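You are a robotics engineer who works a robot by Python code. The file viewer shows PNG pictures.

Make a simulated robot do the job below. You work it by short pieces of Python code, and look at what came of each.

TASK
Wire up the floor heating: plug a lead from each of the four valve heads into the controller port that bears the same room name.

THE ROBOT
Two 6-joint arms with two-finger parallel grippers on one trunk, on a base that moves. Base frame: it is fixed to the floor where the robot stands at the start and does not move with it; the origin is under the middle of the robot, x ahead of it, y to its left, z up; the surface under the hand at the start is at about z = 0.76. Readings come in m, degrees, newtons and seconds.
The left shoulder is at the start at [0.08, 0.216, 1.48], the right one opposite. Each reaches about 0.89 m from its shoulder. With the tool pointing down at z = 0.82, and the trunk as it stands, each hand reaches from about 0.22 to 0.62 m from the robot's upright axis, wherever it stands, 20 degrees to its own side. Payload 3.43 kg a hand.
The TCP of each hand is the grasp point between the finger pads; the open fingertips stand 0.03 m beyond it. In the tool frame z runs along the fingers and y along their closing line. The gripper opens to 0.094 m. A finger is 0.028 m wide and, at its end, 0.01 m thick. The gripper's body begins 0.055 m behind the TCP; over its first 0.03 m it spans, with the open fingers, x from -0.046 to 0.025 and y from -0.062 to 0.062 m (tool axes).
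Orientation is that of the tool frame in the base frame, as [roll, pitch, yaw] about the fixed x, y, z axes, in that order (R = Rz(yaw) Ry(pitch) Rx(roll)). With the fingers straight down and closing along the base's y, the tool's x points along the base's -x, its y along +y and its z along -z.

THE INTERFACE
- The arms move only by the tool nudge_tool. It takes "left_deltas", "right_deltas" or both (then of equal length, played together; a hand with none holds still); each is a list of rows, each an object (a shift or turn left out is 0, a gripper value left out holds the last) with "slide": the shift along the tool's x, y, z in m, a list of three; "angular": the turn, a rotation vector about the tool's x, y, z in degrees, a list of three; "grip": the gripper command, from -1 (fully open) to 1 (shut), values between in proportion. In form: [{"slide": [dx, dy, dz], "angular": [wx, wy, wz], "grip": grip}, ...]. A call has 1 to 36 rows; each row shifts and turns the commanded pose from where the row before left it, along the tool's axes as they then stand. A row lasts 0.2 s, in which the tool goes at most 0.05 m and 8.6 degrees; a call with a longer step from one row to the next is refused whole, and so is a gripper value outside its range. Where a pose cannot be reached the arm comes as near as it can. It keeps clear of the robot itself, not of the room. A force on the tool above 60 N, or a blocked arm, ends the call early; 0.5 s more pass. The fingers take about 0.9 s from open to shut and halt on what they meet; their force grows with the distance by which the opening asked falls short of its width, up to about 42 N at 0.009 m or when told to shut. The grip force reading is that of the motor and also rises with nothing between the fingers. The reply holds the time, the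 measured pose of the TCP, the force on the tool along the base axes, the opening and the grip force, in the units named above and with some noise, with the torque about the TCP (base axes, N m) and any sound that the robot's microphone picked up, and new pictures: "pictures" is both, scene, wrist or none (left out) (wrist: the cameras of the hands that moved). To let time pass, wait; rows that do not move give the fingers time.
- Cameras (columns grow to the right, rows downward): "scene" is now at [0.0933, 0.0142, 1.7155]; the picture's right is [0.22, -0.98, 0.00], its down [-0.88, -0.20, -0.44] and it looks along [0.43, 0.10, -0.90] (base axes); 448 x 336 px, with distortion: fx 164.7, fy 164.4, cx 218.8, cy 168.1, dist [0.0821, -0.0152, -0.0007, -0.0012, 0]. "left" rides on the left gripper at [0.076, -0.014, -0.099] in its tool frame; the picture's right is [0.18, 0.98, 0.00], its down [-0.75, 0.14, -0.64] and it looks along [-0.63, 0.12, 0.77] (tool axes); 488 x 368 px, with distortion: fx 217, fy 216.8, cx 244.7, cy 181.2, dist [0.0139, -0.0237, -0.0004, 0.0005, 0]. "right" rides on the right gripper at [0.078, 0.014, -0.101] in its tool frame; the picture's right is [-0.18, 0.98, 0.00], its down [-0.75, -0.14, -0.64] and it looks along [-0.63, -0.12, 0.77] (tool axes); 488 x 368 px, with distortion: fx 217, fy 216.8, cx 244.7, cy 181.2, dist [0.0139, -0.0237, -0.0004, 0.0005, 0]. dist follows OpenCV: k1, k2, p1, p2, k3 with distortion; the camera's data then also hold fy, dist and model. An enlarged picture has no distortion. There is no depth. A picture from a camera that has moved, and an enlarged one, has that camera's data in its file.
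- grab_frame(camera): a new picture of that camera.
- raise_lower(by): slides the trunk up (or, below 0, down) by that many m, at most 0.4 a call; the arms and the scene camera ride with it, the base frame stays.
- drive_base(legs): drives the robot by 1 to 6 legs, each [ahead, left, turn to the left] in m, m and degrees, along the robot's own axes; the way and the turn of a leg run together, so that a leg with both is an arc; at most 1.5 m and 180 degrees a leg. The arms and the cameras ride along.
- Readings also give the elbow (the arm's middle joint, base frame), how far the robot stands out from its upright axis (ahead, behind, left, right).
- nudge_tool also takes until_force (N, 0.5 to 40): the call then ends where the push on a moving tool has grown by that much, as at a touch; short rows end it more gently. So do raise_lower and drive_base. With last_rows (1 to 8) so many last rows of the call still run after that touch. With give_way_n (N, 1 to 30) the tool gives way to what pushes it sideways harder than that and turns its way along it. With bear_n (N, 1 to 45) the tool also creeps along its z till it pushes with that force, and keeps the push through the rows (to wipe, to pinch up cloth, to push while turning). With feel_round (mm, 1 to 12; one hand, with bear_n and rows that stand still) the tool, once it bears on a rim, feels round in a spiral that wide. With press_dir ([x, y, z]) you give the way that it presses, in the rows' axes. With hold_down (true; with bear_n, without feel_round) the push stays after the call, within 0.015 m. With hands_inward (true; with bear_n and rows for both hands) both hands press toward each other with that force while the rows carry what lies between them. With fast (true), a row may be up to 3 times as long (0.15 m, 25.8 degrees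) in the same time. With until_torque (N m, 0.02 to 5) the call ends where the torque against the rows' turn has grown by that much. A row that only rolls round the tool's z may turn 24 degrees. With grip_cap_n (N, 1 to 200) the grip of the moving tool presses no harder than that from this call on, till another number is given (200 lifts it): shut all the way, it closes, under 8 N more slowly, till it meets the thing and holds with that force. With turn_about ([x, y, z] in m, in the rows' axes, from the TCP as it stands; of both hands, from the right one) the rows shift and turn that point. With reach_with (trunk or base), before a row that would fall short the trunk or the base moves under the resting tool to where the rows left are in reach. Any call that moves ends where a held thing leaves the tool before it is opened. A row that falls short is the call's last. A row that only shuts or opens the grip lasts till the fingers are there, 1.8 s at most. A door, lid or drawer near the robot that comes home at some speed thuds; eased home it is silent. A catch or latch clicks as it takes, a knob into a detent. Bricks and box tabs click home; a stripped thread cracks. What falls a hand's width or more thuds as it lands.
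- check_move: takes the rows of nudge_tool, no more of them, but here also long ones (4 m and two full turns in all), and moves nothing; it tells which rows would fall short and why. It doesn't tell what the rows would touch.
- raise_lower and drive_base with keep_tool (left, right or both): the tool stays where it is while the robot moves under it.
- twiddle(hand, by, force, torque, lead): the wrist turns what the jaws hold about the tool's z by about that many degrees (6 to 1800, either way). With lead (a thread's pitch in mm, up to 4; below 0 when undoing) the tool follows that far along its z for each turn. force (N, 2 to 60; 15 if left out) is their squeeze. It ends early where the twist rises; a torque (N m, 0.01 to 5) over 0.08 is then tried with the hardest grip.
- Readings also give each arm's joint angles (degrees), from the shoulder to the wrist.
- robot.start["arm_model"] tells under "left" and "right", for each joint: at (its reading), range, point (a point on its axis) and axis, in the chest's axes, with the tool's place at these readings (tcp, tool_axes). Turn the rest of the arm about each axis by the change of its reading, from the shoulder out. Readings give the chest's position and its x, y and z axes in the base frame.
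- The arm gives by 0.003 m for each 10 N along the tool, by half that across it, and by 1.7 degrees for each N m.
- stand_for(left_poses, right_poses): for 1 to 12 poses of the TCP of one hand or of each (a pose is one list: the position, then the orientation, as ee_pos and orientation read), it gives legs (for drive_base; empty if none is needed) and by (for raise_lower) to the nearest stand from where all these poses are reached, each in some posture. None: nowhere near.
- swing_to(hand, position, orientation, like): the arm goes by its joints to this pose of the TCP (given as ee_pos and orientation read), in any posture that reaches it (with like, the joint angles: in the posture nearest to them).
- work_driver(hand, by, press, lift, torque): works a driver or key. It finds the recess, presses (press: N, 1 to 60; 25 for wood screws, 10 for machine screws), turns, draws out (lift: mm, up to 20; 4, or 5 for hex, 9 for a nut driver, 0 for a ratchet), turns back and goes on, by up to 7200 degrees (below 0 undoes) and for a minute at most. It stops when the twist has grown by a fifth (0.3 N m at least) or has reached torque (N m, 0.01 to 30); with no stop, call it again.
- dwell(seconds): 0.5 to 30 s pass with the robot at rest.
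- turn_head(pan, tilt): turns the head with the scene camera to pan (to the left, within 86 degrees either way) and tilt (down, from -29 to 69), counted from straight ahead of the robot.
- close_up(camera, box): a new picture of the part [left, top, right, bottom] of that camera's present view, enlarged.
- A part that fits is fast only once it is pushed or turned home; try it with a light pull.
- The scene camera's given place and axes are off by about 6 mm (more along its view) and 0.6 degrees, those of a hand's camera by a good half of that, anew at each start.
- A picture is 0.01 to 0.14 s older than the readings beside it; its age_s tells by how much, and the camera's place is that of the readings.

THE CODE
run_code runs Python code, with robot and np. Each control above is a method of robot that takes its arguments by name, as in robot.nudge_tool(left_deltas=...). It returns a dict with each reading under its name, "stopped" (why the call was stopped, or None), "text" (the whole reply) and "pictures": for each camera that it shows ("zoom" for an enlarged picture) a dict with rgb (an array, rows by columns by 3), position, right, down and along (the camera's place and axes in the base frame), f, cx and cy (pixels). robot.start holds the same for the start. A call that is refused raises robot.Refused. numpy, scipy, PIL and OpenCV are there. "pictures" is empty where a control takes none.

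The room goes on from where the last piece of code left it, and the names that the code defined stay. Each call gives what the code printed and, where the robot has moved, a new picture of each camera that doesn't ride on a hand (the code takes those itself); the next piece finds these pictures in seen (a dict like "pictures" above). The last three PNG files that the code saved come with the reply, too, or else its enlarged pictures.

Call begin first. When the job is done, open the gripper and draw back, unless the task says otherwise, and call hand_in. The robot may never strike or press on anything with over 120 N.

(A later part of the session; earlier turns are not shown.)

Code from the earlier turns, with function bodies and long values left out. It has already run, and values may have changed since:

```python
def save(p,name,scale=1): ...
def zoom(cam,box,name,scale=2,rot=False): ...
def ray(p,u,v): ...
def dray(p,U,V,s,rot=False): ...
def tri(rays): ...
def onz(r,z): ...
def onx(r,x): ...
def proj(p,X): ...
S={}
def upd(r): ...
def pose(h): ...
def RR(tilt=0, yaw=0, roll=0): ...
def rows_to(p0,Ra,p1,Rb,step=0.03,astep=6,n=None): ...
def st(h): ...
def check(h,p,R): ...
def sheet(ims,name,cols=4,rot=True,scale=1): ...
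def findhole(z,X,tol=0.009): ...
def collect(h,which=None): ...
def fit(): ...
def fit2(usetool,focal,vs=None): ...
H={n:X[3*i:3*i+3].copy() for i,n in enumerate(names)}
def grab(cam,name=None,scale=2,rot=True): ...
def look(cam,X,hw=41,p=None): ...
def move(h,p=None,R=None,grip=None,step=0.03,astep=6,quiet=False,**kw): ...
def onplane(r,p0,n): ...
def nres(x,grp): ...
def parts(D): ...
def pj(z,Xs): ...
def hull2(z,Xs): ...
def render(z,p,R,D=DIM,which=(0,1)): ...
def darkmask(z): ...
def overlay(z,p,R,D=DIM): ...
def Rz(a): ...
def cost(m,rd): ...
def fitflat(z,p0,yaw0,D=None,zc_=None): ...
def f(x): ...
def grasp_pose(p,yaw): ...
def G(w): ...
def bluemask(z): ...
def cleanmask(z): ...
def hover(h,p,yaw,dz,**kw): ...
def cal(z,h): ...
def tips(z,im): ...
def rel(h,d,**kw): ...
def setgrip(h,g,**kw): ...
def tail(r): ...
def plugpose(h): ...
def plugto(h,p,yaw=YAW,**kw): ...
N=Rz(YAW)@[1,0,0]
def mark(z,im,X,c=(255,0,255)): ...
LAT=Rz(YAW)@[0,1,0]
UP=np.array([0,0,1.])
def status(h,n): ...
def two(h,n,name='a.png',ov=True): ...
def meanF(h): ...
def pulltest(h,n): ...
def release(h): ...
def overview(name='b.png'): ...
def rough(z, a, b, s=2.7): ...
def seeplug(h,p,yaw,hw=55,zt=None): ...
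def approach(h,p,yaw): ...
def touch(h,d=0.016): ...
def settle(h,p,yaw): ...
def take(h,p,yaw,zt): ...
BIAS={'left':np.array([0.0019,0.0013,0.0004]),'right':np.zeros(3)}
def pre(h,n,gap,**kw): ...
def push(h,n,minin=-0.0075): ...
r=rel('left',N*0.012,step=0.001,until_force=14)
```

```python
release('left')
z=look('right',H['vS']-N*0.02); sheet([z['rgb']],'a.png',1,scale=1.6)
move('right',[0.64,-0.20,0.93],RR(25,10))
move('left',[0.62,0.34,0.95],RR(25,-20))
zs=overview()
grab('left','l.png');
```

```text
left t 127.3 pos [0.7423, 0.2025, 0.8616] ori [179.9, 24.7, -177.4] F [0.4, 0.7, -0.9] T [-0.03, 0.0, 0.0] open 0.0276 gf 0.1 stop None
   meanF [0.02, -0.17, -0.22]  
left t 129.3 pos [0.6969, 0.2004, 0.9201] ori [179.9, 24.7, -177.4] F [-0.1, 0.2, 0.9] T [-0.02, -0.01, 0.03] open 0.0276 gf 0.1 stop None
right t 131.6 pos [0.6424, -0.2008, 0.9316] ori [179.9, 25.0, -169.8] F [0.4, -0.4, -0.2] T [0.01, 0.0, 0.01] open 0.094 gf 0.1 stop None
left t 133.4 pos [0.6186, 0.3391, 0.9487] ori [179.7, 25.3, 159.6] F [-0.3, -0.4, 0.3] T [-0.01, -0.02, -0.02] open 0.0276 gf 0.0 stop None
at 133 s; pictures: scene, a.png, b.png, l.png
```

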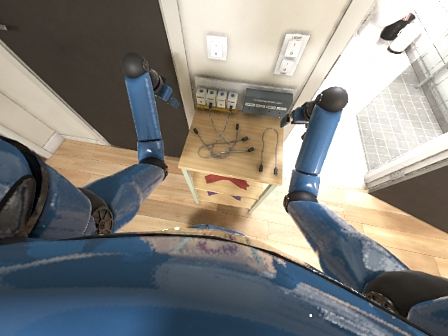

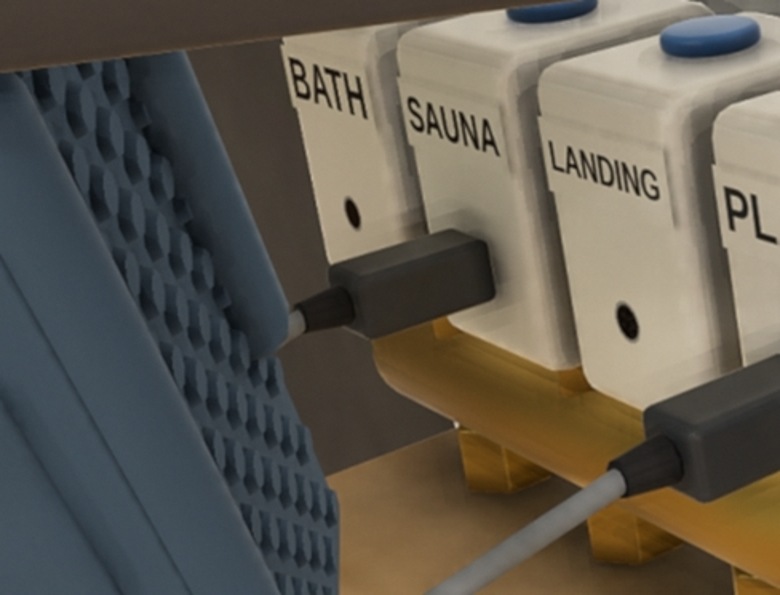

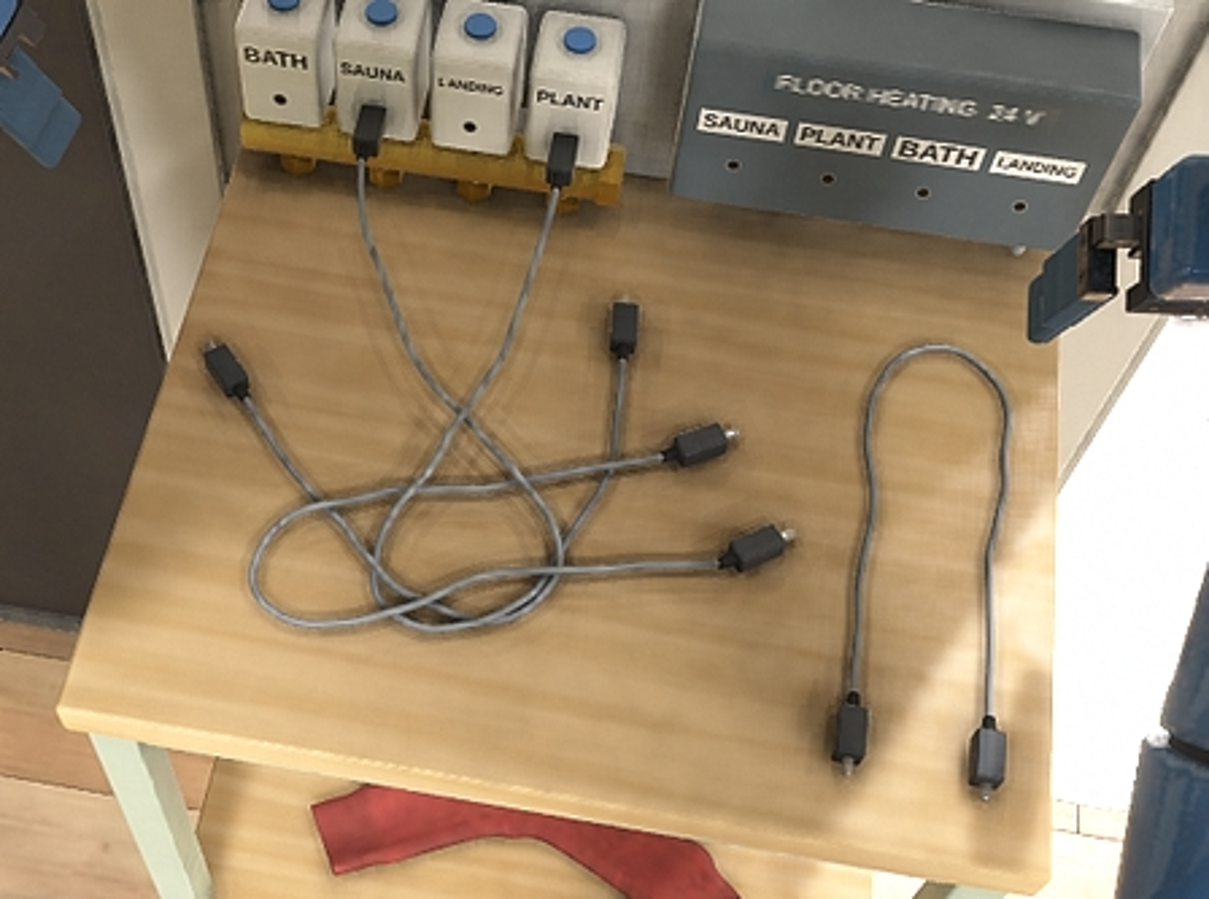

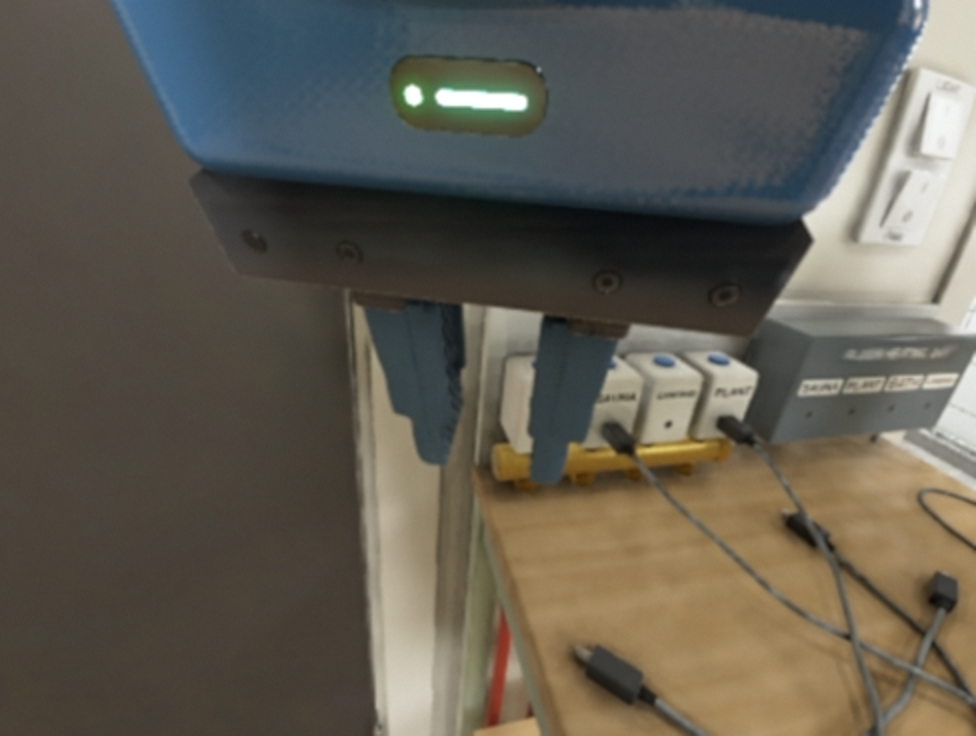

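```python
pA1,yA1=rough(zs,(212,347),(247,396)); print('A1',pA1,yA1)
pC1,yC1=rough(zs,(725,436),(665,457)); print('C1',pC1,yC1)
p,yaw=rough(zs,(781,539),(722,562)); print(p,yaw)
tp,tR=grasp_pose(p,yaw); print(check('left',tp+[0,0,0.05],tR)); print(check('left',tp,tR))
move('left',[0.58,0.08,0.93],RR(25,-50))
p,yaw=approach('left',p,yaw)
```

```text
A1 [0.6339 0.2742 0.7654] 45.06022957830052
C1 [ 0.6368 -0.0183  0.7654] -54.78301035351493
[ 0.5771 -0.0571  0.7654] -53.45200733340071
every row is in reach
every row is in reach
left t 135.7 pos [0.5819, 0.0813, 0.9315] ori [-179.8, 24.8, 130.3] F [0.0, -0.4, 0.3] T [0.04, -0.04, -0.01] open 0.0276 gf 0.1 stop None
left t 137.2 pos [0.559, -0.0365, 0.8448] ori [-180.0, 24.7, 126.5] F [0.2, -0.1, -0.2] T [0.02, -0.01, 0.01] open 0.0357 gf 0.0 stop None
 plug [ 0.5909 -0.0634  0.7654] -50.4 0.92 in tool [-0.0037  0.0097  0.0891]
left t 137.9 pos [0.5741, -0.0394, 0.8154] ori [179.9, 25.4, 129.2] F [0.1, 0.5, -0.1] T [0.02, 0.0, 0.02] open 0.0357 gf 0.0 stop None
 plug [ 0.5924 -0.0622  0.7654] -50.4 0.92 in tool [-0.0049 -0.0003  0.0577]
at 138 s; pictures: scene, a.png, l.png
```

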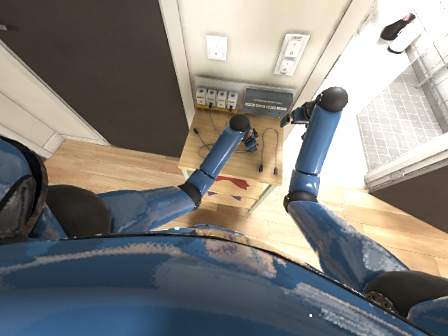

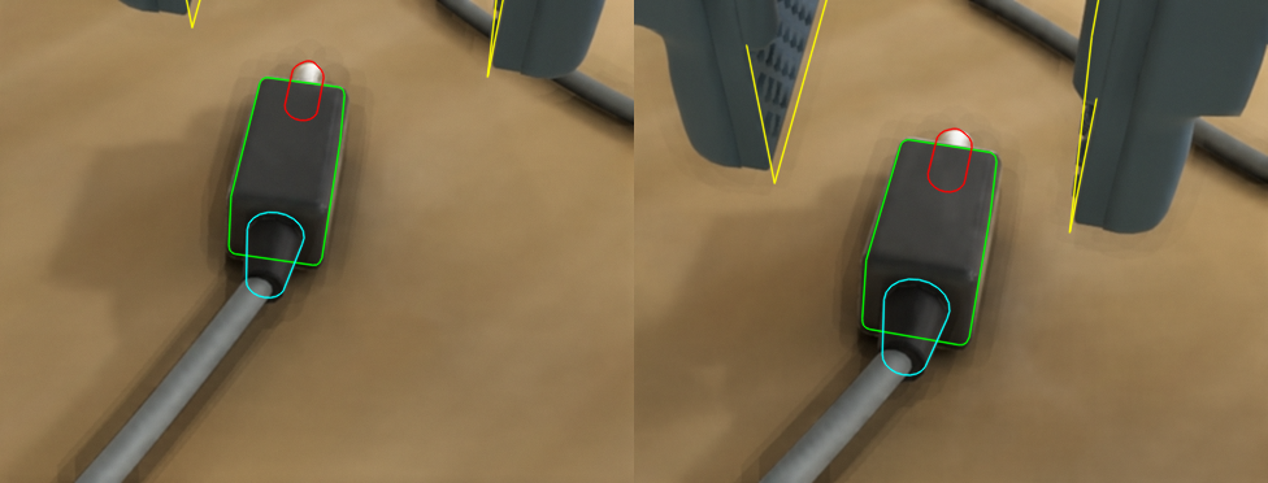

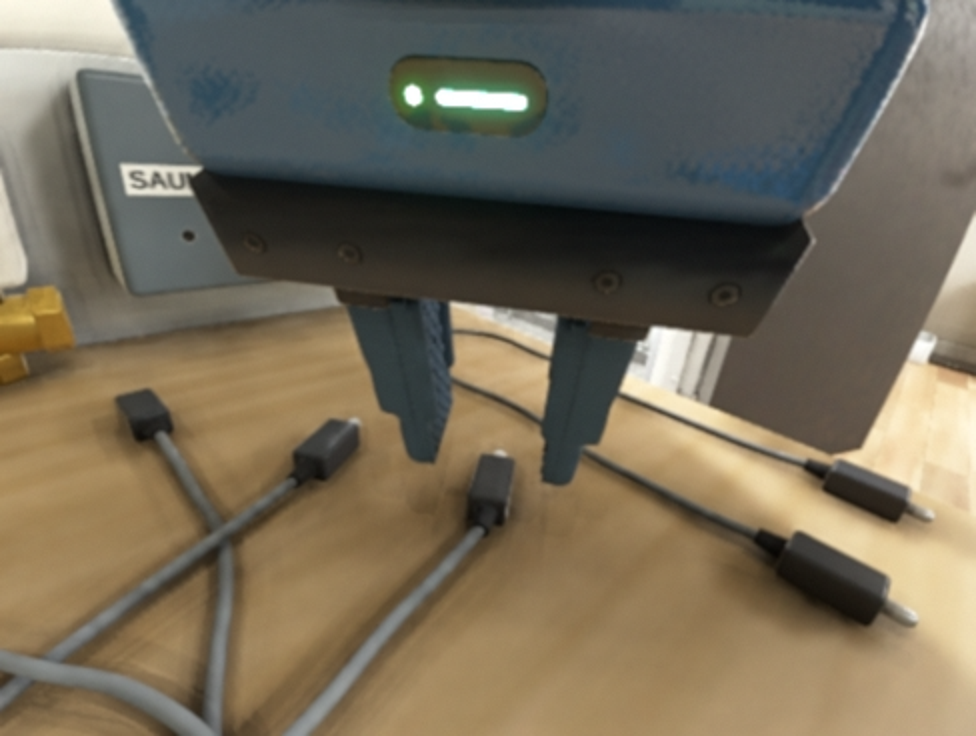

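```python
p,yaw,zt=settle('left',p,yaw)
take('left',p,yaw,zt)
rel('left',[0,0,0.04],step=0.01,until_force=4)
move('left',[0.56,0.05,0.93],RR(25,-40),step=0.012,until_force=4)
move('right',[0.56,-0.12,0.93],RR(25,70))
grab('right','r.png');
```

```text
plug [ 0.5905 -0.0612  0.7654] -50.0 0.85 in tool [-0.0089 -0.0001  0.0417]
   stopped in row 10 (left hand): the force on the tool changed by as much as was asked; the commanded pose now lies on the row's line, as far along as the tool got
 touch z 0.7934 stopped
 plug [ 0.5923 -0.0615  0.7663] -49.2 0.74 in tool [-0.0148  0.0009  0.0368]
 err [-0.0002  0.0005] yaw err 0.9
left t 143.1 pos [0.5722, -0.0402, 0.7937] ori [179.6, 24.9, 130.2] F [0.1, 0.2, 0.4] T [0.02, -0.02, 0.01] open 0.0136 gf 42.3 stop None
   meanF [-0.08, -0.39, -0.05]  
left t 145.2 pos [0.5726, -0.0387, 0.8352] ori [179.6, 24.9, 130.2] F [-0.4, 0.3, -0.3] T [0.03, -0.01, 0.01] open 0.0136 gf 42.4 stop None
left t 150.9 pos [0.5605, 0.0512, 0.9284] ori [-179.7, 25.0, 139.9] F [0.0, 0.5, -0.1] T [0.0, 0.01, -0.01] open 0.0136 gf 42.3 stop None
right t 153.0 pos [0.5781, -0.1375, 0.9287] ori [-179.9, 25.1, -123.4] F [-0.5, -0.2, -0.4] T [0.0, 0.04, 0.01] open 0.094 gf 0.0 stop None
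  OFF 0.0252 13.4 [-0.8, 25.5, 0.0, 106.6, 22.7, -115.3, -42.9]
   right hand out of reach, approached as far as the arm can: row 8 (row 8: joint 5 at its end (1 is at the shoulder); short by 0.004 m and 2.0 degrees)
at 153 s; pictures: scene, a.png, b.png, r.png
```

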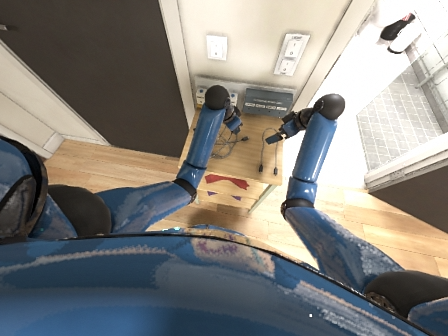

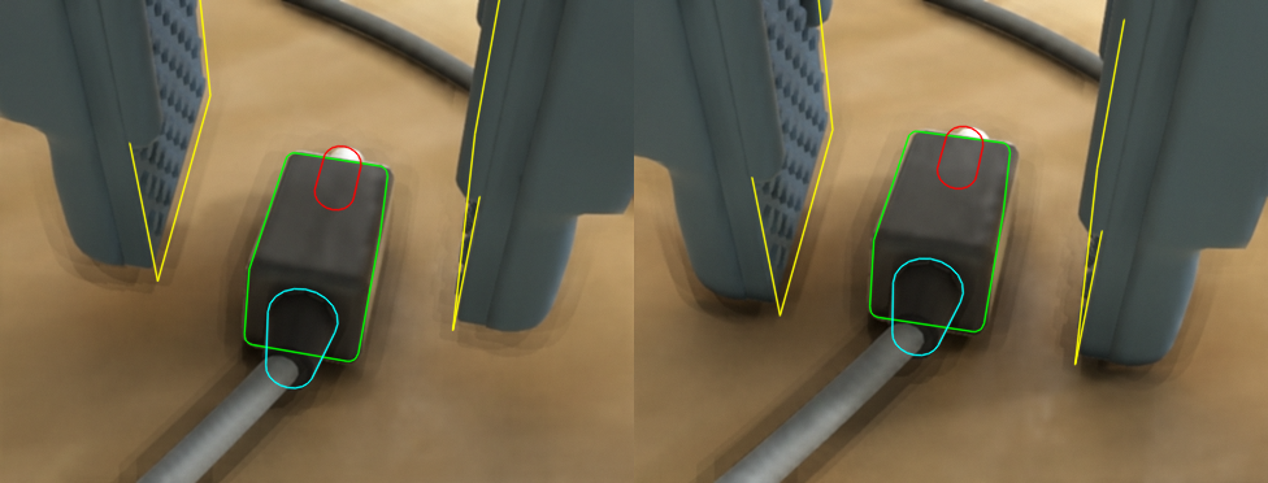

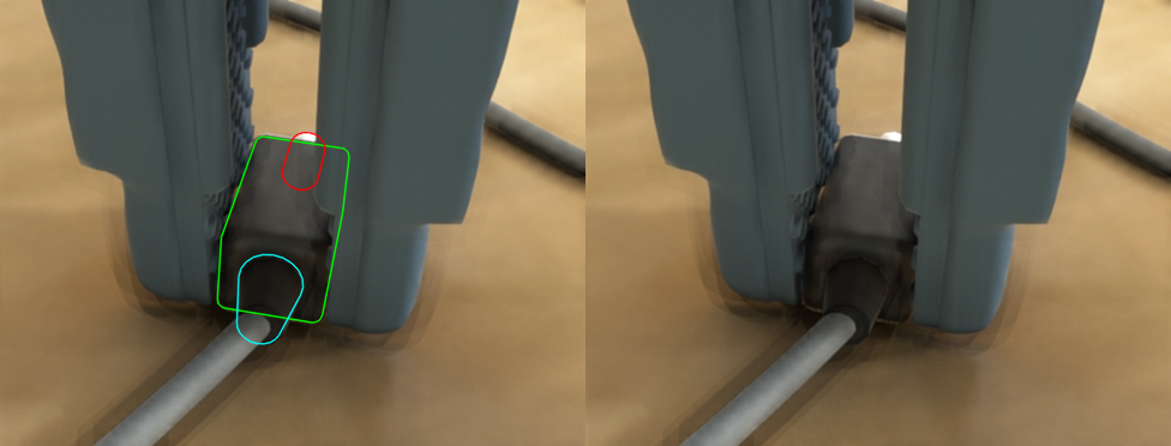

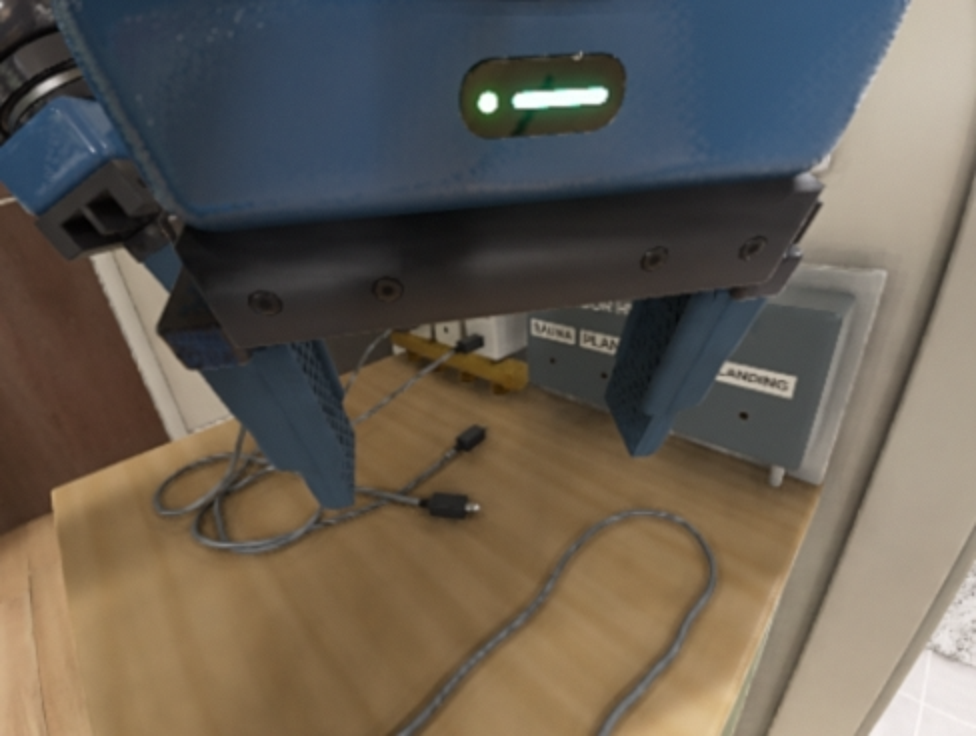

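```python
r=upd(robot.raise_lower(by=0.07,until_force=4)); print(tail(r)); st('left')
move('left',[0.54,0.17,1.01],RR(30,-20),step=0.012,until_force=4)
move('right',[0.56,-0.12,0.92],RR(35,72))
R_=grab('right','r.png')
z=look('right',[0.55,0.16,0.82],hw=90); sheet([z['rgb']],'a.png',1,scale=2)
```

```text
left t 157.8 pos [0.5607, 0.0504, 0.9986] ori [-179.7, 25.0, 139.9] F [-0.6, -0.1, 0.4] T [0.0, 0.01, 0.02] open 0.0136 gf 42.5 stop None
left t 163.2 pos [0.5405, 0.1697, 1.0096] ori [179.6, 29.7, 159.8] F [0.9, 0.4, 0.1] T [0.02, 0.0, 0.02] open 0.0136 gf 42.1 stop None
right t 164.4 pos [0.5606, -0.1201, 0.9189] ori [-179.6, 35.1, -107.6] F [-0.2, -0.1, 0.3] T [-0.01, 0.02, -0.01] open 0.094 gf 0.1 stop None
at 164 s; pictures: scene, r.png, a.png
```

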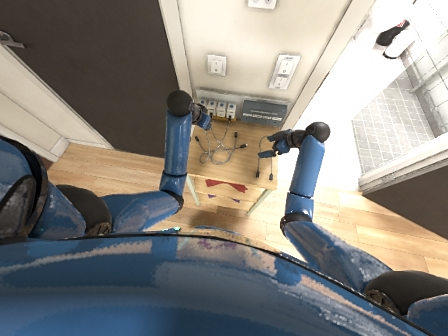

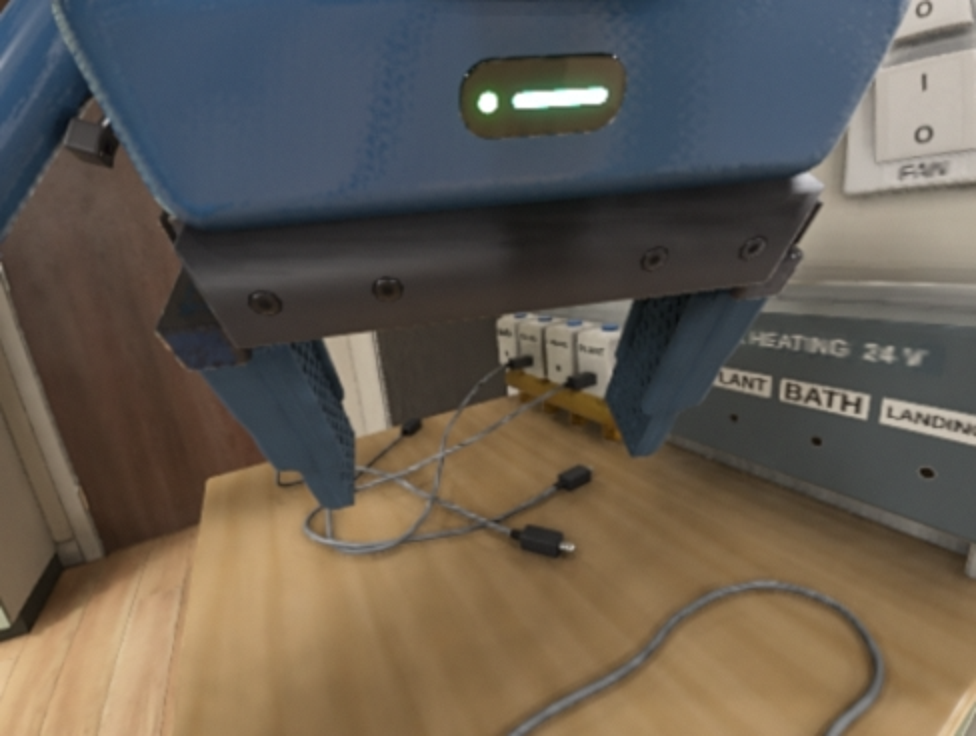

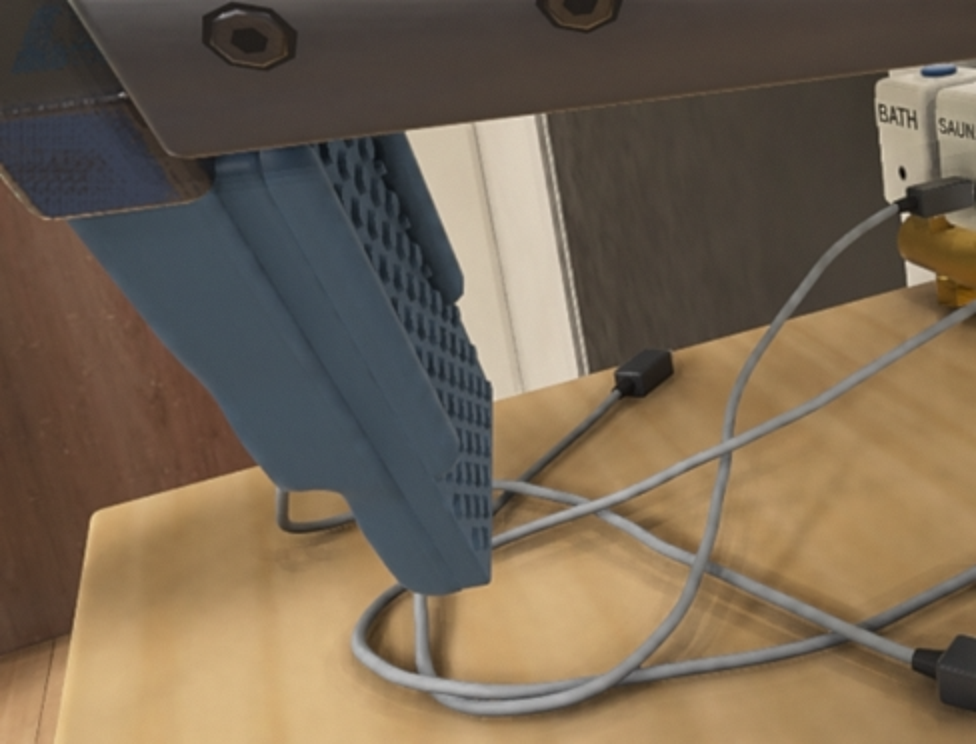

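```python
move('left',[0.56,0.27,1.0],RR(28,-5),step=0.012,until_force=4)
move('left',[0.63,0.28,0.95],RR(25,0),step=0.012,until_force=4)
move('right',[0.60,-0.08,0.96],RR(38,80))
R_=grab('right','r.png')
z=look('right',[0.57,0.22,0.82],hw=90); sheet([z['rgb']],'a.png',1,scale=2)
```

```text
left t 168.9 pos [0.5606, 0.2724, 1.0001] ori [-179.9, 28.2, 175.1] F [0.7, -0.5, 0.0] T [-0.02, -0.02, -0.02] open 0.0136 gf 42.8 stop None
left t 172.8 pos [0.6276, 0.2764, 0.9511] ori [-179.7, 25.4, -179.8] F [0.7, 0.7, -0.3] T [-0.06, -0.01, -0.01] open 0.0136 gf 42.2 stop None
  OFF 0.0045 0.5 [7.7, 23.6, 0.0, 99.5, 3.6, -97.9, -6.3]
right t 173.7 pos [0.6008, -0.0794, 0.9609] ori [179.8, 37.8, -100.2] F [0.1, -0.1, -0.3] T [-0.02, 0.02, 0.0] open 0.094 gf 0.0 stop None
at 174 s; pictures: scene, r.png, a.png
```

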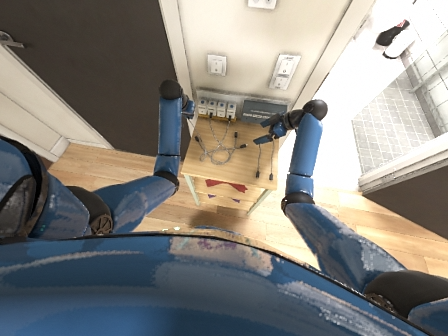

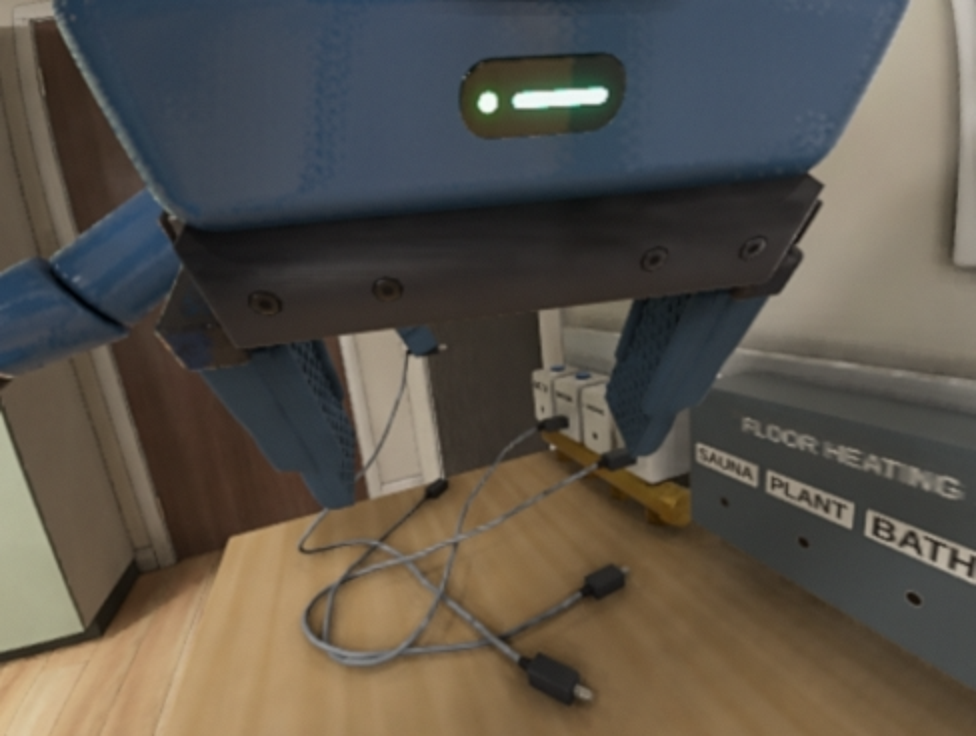

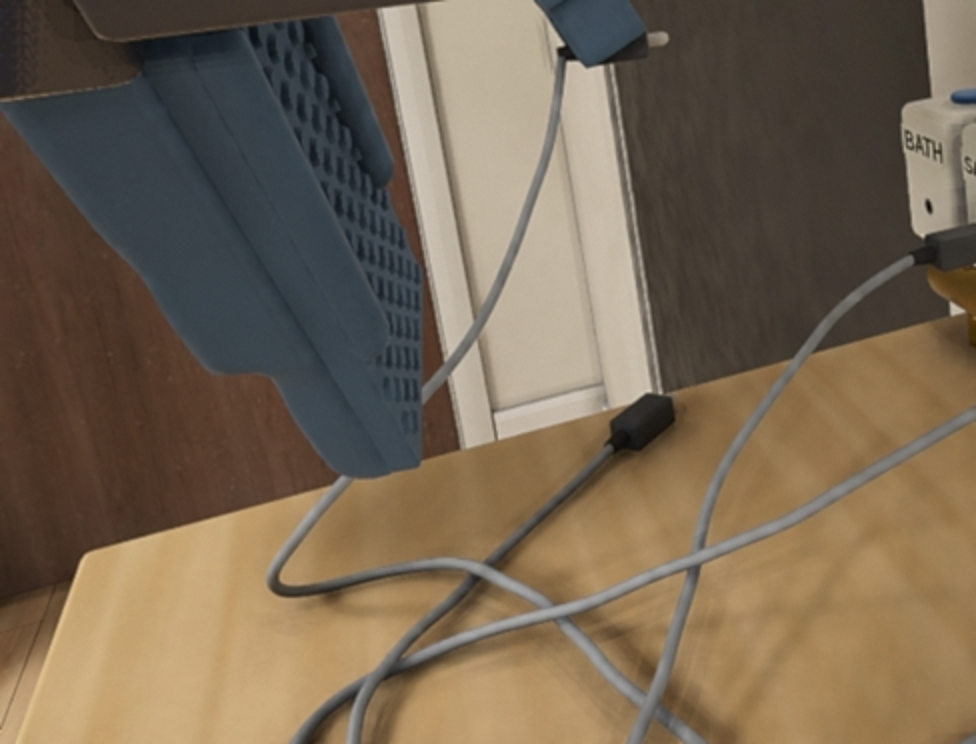

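```python
BIAS['left']=np.array([0.001,0.0008,-0.0002])
plugto('left',H['vB']-N*0.05+UP*0.02,step=0.012,astep=3,until_force=4)
pre('left','vB',0.006,step=0.008,astep=3,until_force=4)
move('right',[0.69,0.0,0.93],RR(34,62))
print(meanF('left')); status('left','vB')
a,b=two('left','vB'); grab('right','r.png');
```

```text
left t 178.0 pos [0.6925, 0.2555, 0.8794] ori [179.9, 25.3, -177.5] F [0.5, 0.2, 0.2] T [-0.02, -0.01, 0.04] open 0.0136 gf 42.3 stop None
left t 180.0 pos [0.7244, 0.256, 0.8601] ori [180.0, 24.8, -177.5] F [-0.5, -0.1, -0.7] T [0.04, 0.02, 0.0] open 0.0136 gf 42.0 stop None
right t 181.5 pos [0.6897, 0.0008, 0.9291] ori [179.7, 34.0, -118.1] F [-0.2, -0.2, -0.4] T [-0.01, -0.03, -0.02] open 0.094 gf 0.0 stop None
[-0.45 -0.01 -0.36]
   plug face rel hole (along,left,up) mm [-15.6   0.4   0.2]
at 182 s; pictures: scene, a.png, r.png
```

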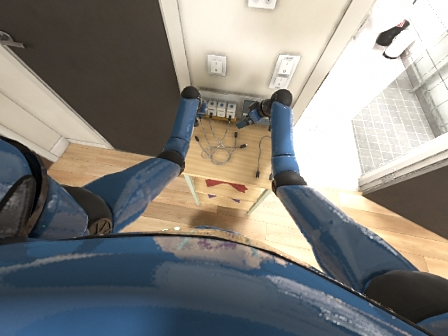

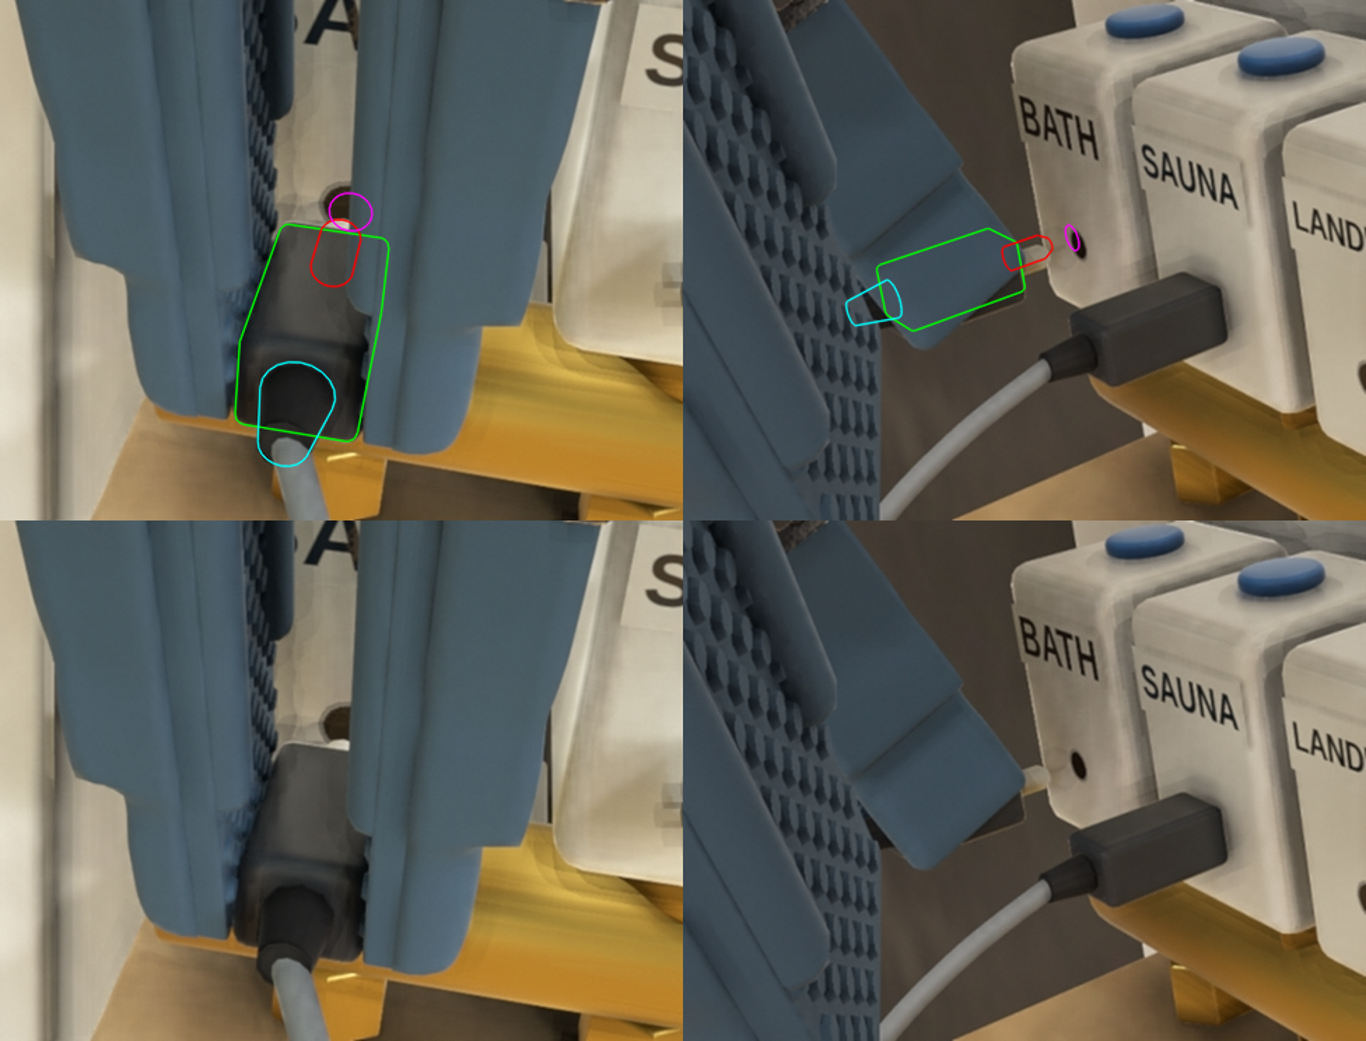

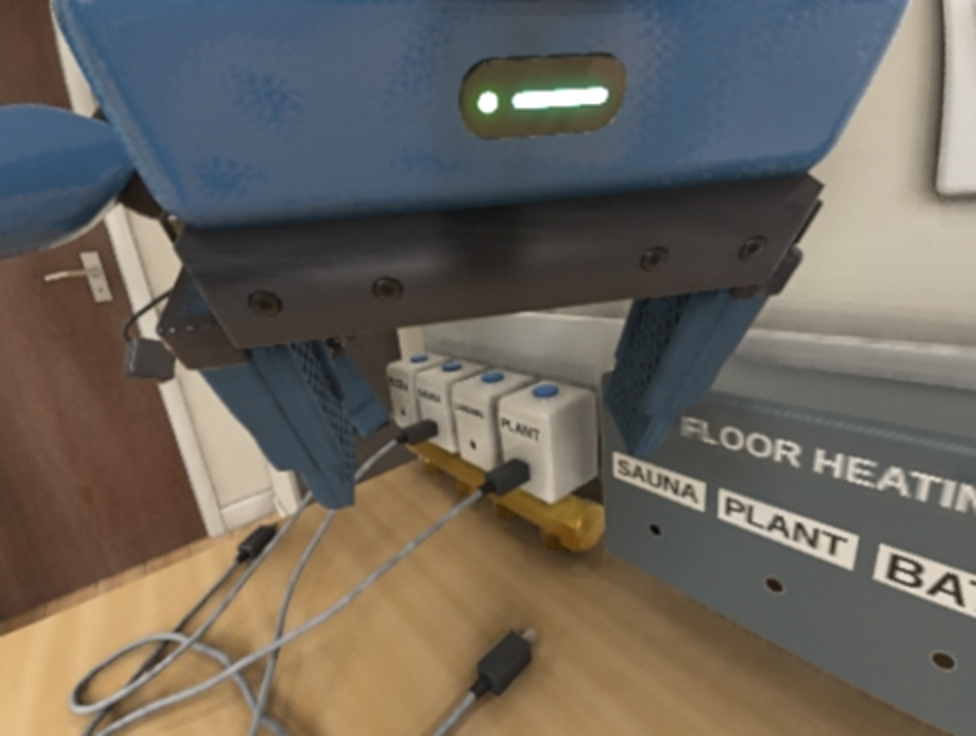

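```python
def push(h,n):
    snap=False
    r=rel(h,N*0.020,step=0.001,until_force=8,quiet=True); snap|='snap' in r['text']
    print(meanF(h)); d=status(h,n)
    if d[0]-BIAS[h][0]<-0.0078: print('not in?'); return False
    r=rel(h,N*0.013,step=0.001,until_force=14,quiet=True); snap|='snap' in r['text']
    print(meanF(h)); d=status(h,n)
    if snap: pulltest(h,n)
    return snap
rel('left',N*0.003+LAT*0.0003-UP*0.0005,quiet=True)
ok=push('left','vB'); print(ok)
a,b=two('left','vB',ov=False)
```

```text
stopped in row 15 (left hand): the force on the tool changed by as much as was asked; the commanded pose now lies on the row's line, as far along as the tool got
[-3.27  0.6   0.26]
   plug face rel hole (along,left,up) mm [-5.1  0.8  0.4]
   heard: snap | stopped in row 13 (left hand): the force on the tool changed by as much as was asked; the commanded pose now lies on the row's line, as far along as the tool got
[-6.32  0.18  1.05]
   plug face rel hole (along,left,up) mm [ 2.   0.4 -1.2]
   F [-5.88  0.26  0.85] along 2.0
   F [-3.59  0.04  1.41] along 2.0
   F [-3.08  0.24  0.64] along 2.1
   F [-1.11  0.09  0.78] along 2.1
   F [-0.61  0.07  0.54] along 2.1
   F [1.84 0.6  1.55] along 2.1
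   F [3.32 0.82 1.99] along 1.3
True
at 198 s; pictures: scene, a.png
```

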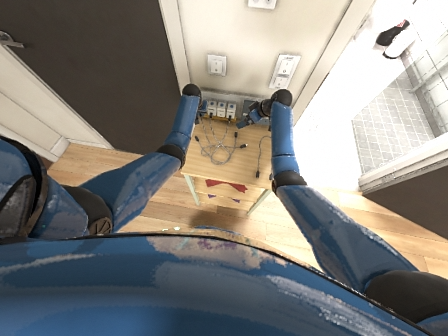

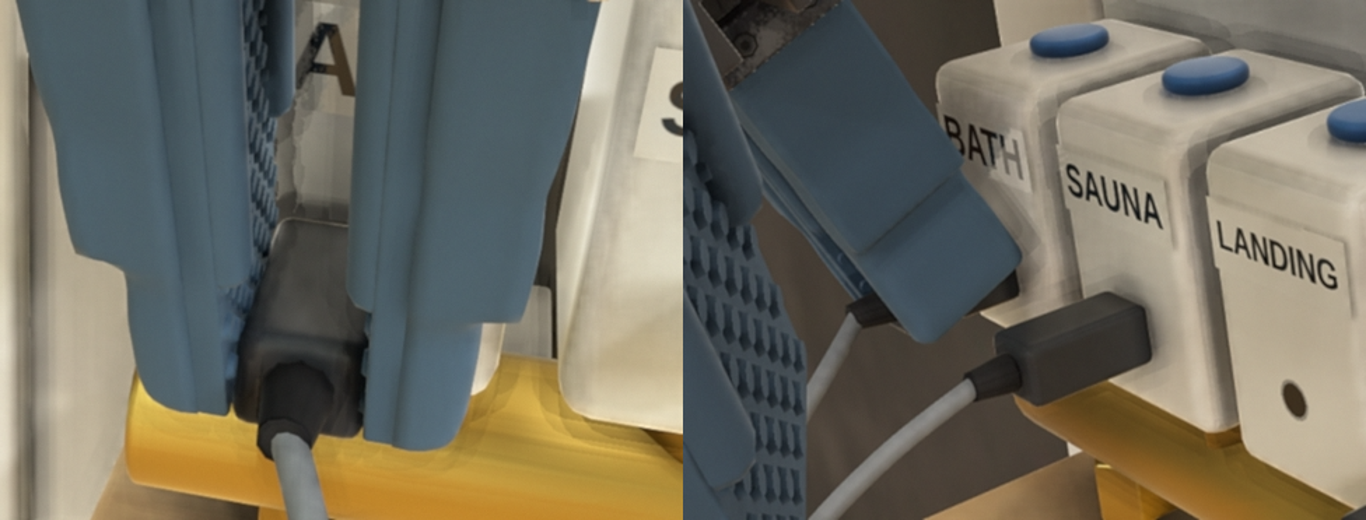

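```python
def release(h,n):
    r=rel(h,N*0.008,step=0.001,until_force=9,quiet=True); F=meanF(h); print(F); status(h,n)
    if F@N<-2.5: rel(h,-N*0.001,quiet=True)
    setgrip(h,G(0.028))
    rel(h,-N*0.012+UP*0.02,step=0.008,quiet=True)
    rel(h,-N*0.035+UP*0.04,step=0.02)
release('left','vB')
z=look('right',H['vB']-N*0.02); sheet([z['rgb']],'a.png',1,scale=1.6)
move('right',[0.64,-0.20,0.93],RR(25,10))
move('left',[0.62,0.34,0.95],RR(25,-20))
r=upd(robot.raise_lower(by=-0.06,keep_tool='both'))
zs=overview()
```

```text
stopped in row 8 (left hand): the force on the tool changed by as much as was asked; the commanded pose now lies on the row's line, as far along as the tool got
[-2.77  0.88  3.66]
   plug face rel hole (along,left,up) mm [ 1.3 -0.1 -1.1]
left t 202.5 pos [0.7416, 0.2559, 0.8591] ori [179.8, 25.0, -177.5] F [-0.6, 0.0, 0.4] T [-0.04, 0.01, 0.0] open 0.0275 gf 0.0 stop None
   meanF [0.23, 0.01, -0.31]  
left t 204.3 pos [0.6953, 0.2545, 0.9177] ori [180.0, 25.2, -177.2] F [-0.2, -0.1, -0.1] T [-0.02, 0.01, -0.01] open 0.0275 gf 0.1 stop None
right t 206.5 pos [0.64, -0.2009, 0.9285] ori [180.0, 25.2, -169.9] F [-0.3, 0.0, -0.2] T [-0.01, -0.05, 0.01] open 0.094 gf 0.0 stop None
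left t 207.9 pos [0.6206, 0.3407, 0.9515] ori [180.0, 24.7, 159.5] F [-1.1, 0.1, 0.3] T [0.01, 0.0, 0.0] open 0.0275 gf 0.0 stop None
at 210 s; pictures: scene, a.png, b.png
```

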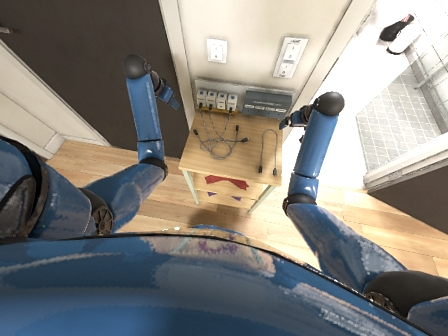

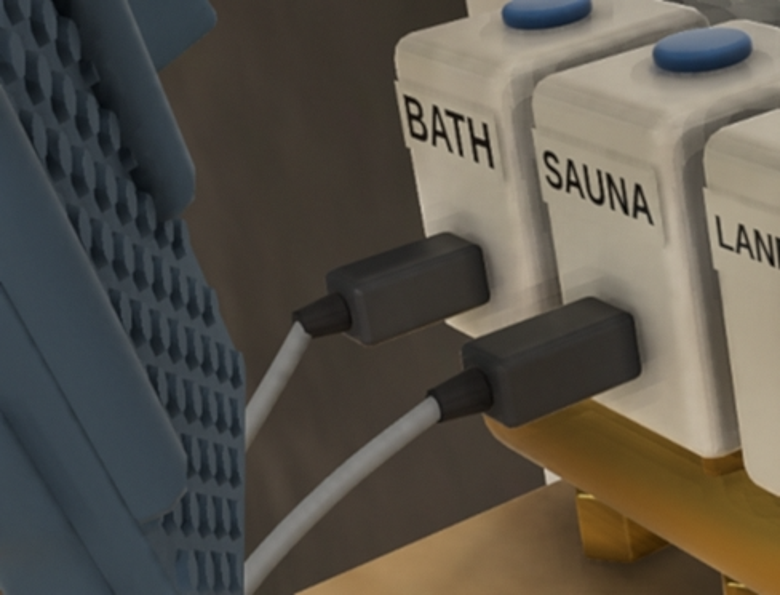

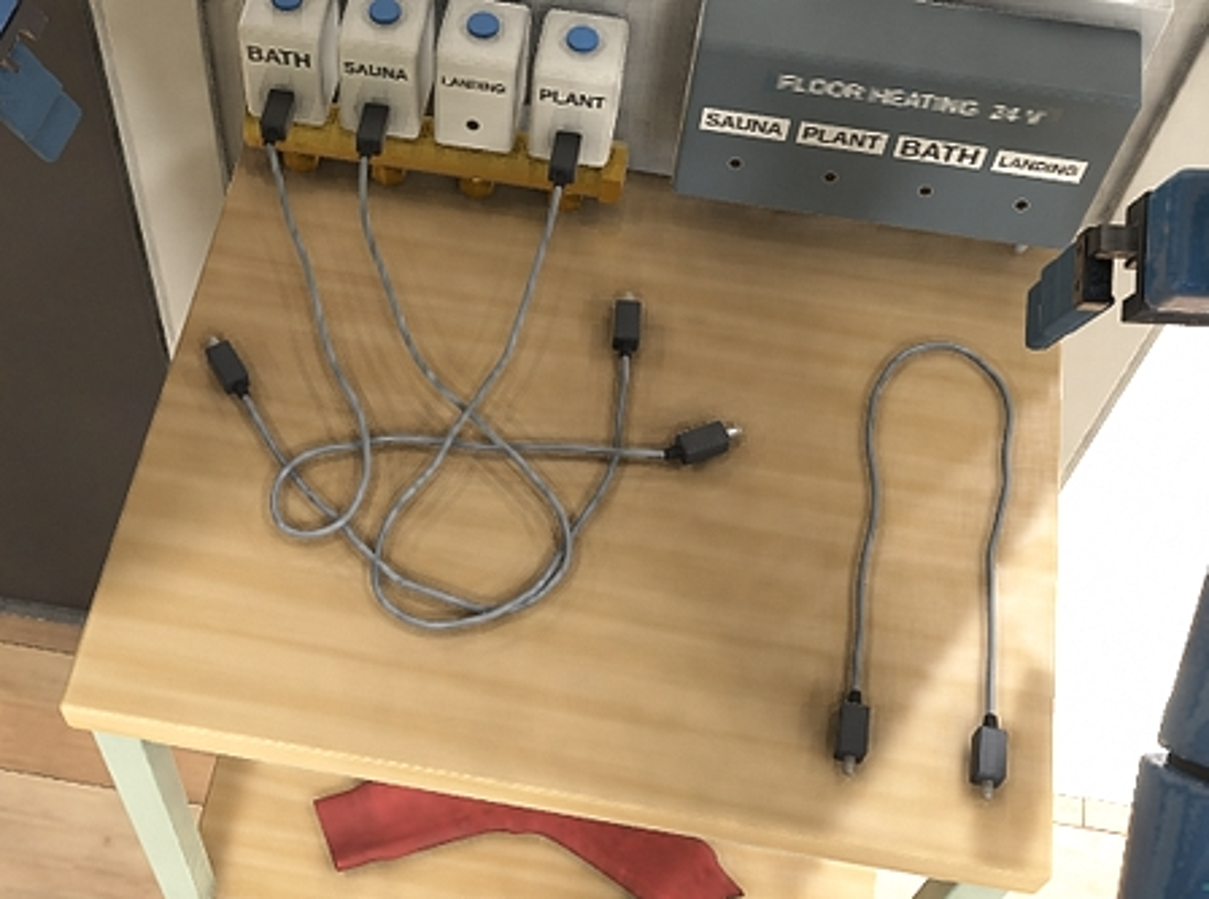

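```python
p,yaw=rough(zs,(728,435),(668,455)); print(p,yaw); p+= [0.010,-0.005,0]
tp,tR=grasp_pose(p,yaw); print(check('right',tp+[0,0,0.07],tR)); print(check('right',tp,tR))
```

```text
[ 0.636  -0.0186  0.7654] -55.79187516153407
every row is in reach
every row is in reach
at 210 s; pictures: scene
```

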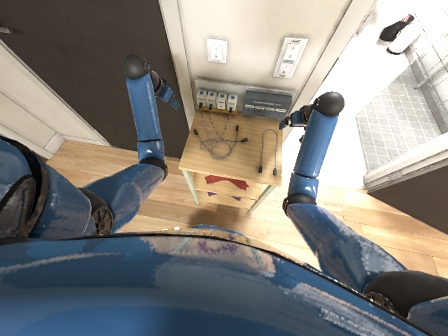

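```python
move('right',tp+[0,0,0.09],tR)
p,yaw=approach('right',p,yaw); print(S['right_joint angles'],S['right_elbow'])
```

```text
right t 212.1 pos [0.6321, 0.0007, 0.8835] ori [-179.4, 25.3, 124.3] F [0.5, 1.3, -0.3] T [-0.01, 0.04, 0.03] open 0.094 gf 0.2 stop None
right t 213.1 pos [0.6288, -0.0014, 0.8441] ori [180.0, 24.9, 124.0] F [-0.4, 0.0, 0.0] T [-0.03, -0.01, -0.02] open 0.0355 gf 0.1 stop None
 plug [ 0.6473 -0.024   0.7654] -55.3 0.85 in tool [0.0068 0.0027 0.0836]
right t 213.9 pos [0.631, 0.0003, 0.8134] ori [179.5, 25.0, 124.8] F [0.6, -0.4, 0.3] T [0.0, -0.01, 0.0] open 0.0355 gf 0.1 stop None
 plug [ 0.6464 -0.0217  0.7654] -55.5 0.74 in tool [-0.004  -0.0004  0.0548]
[-29.8, 38.9, 0.0, 59.0, -24.9, -94.6, 82.2] [0.3023, -0.0875, 0.9916]
at 214 s; pictures: scene, a.png, l.png
```

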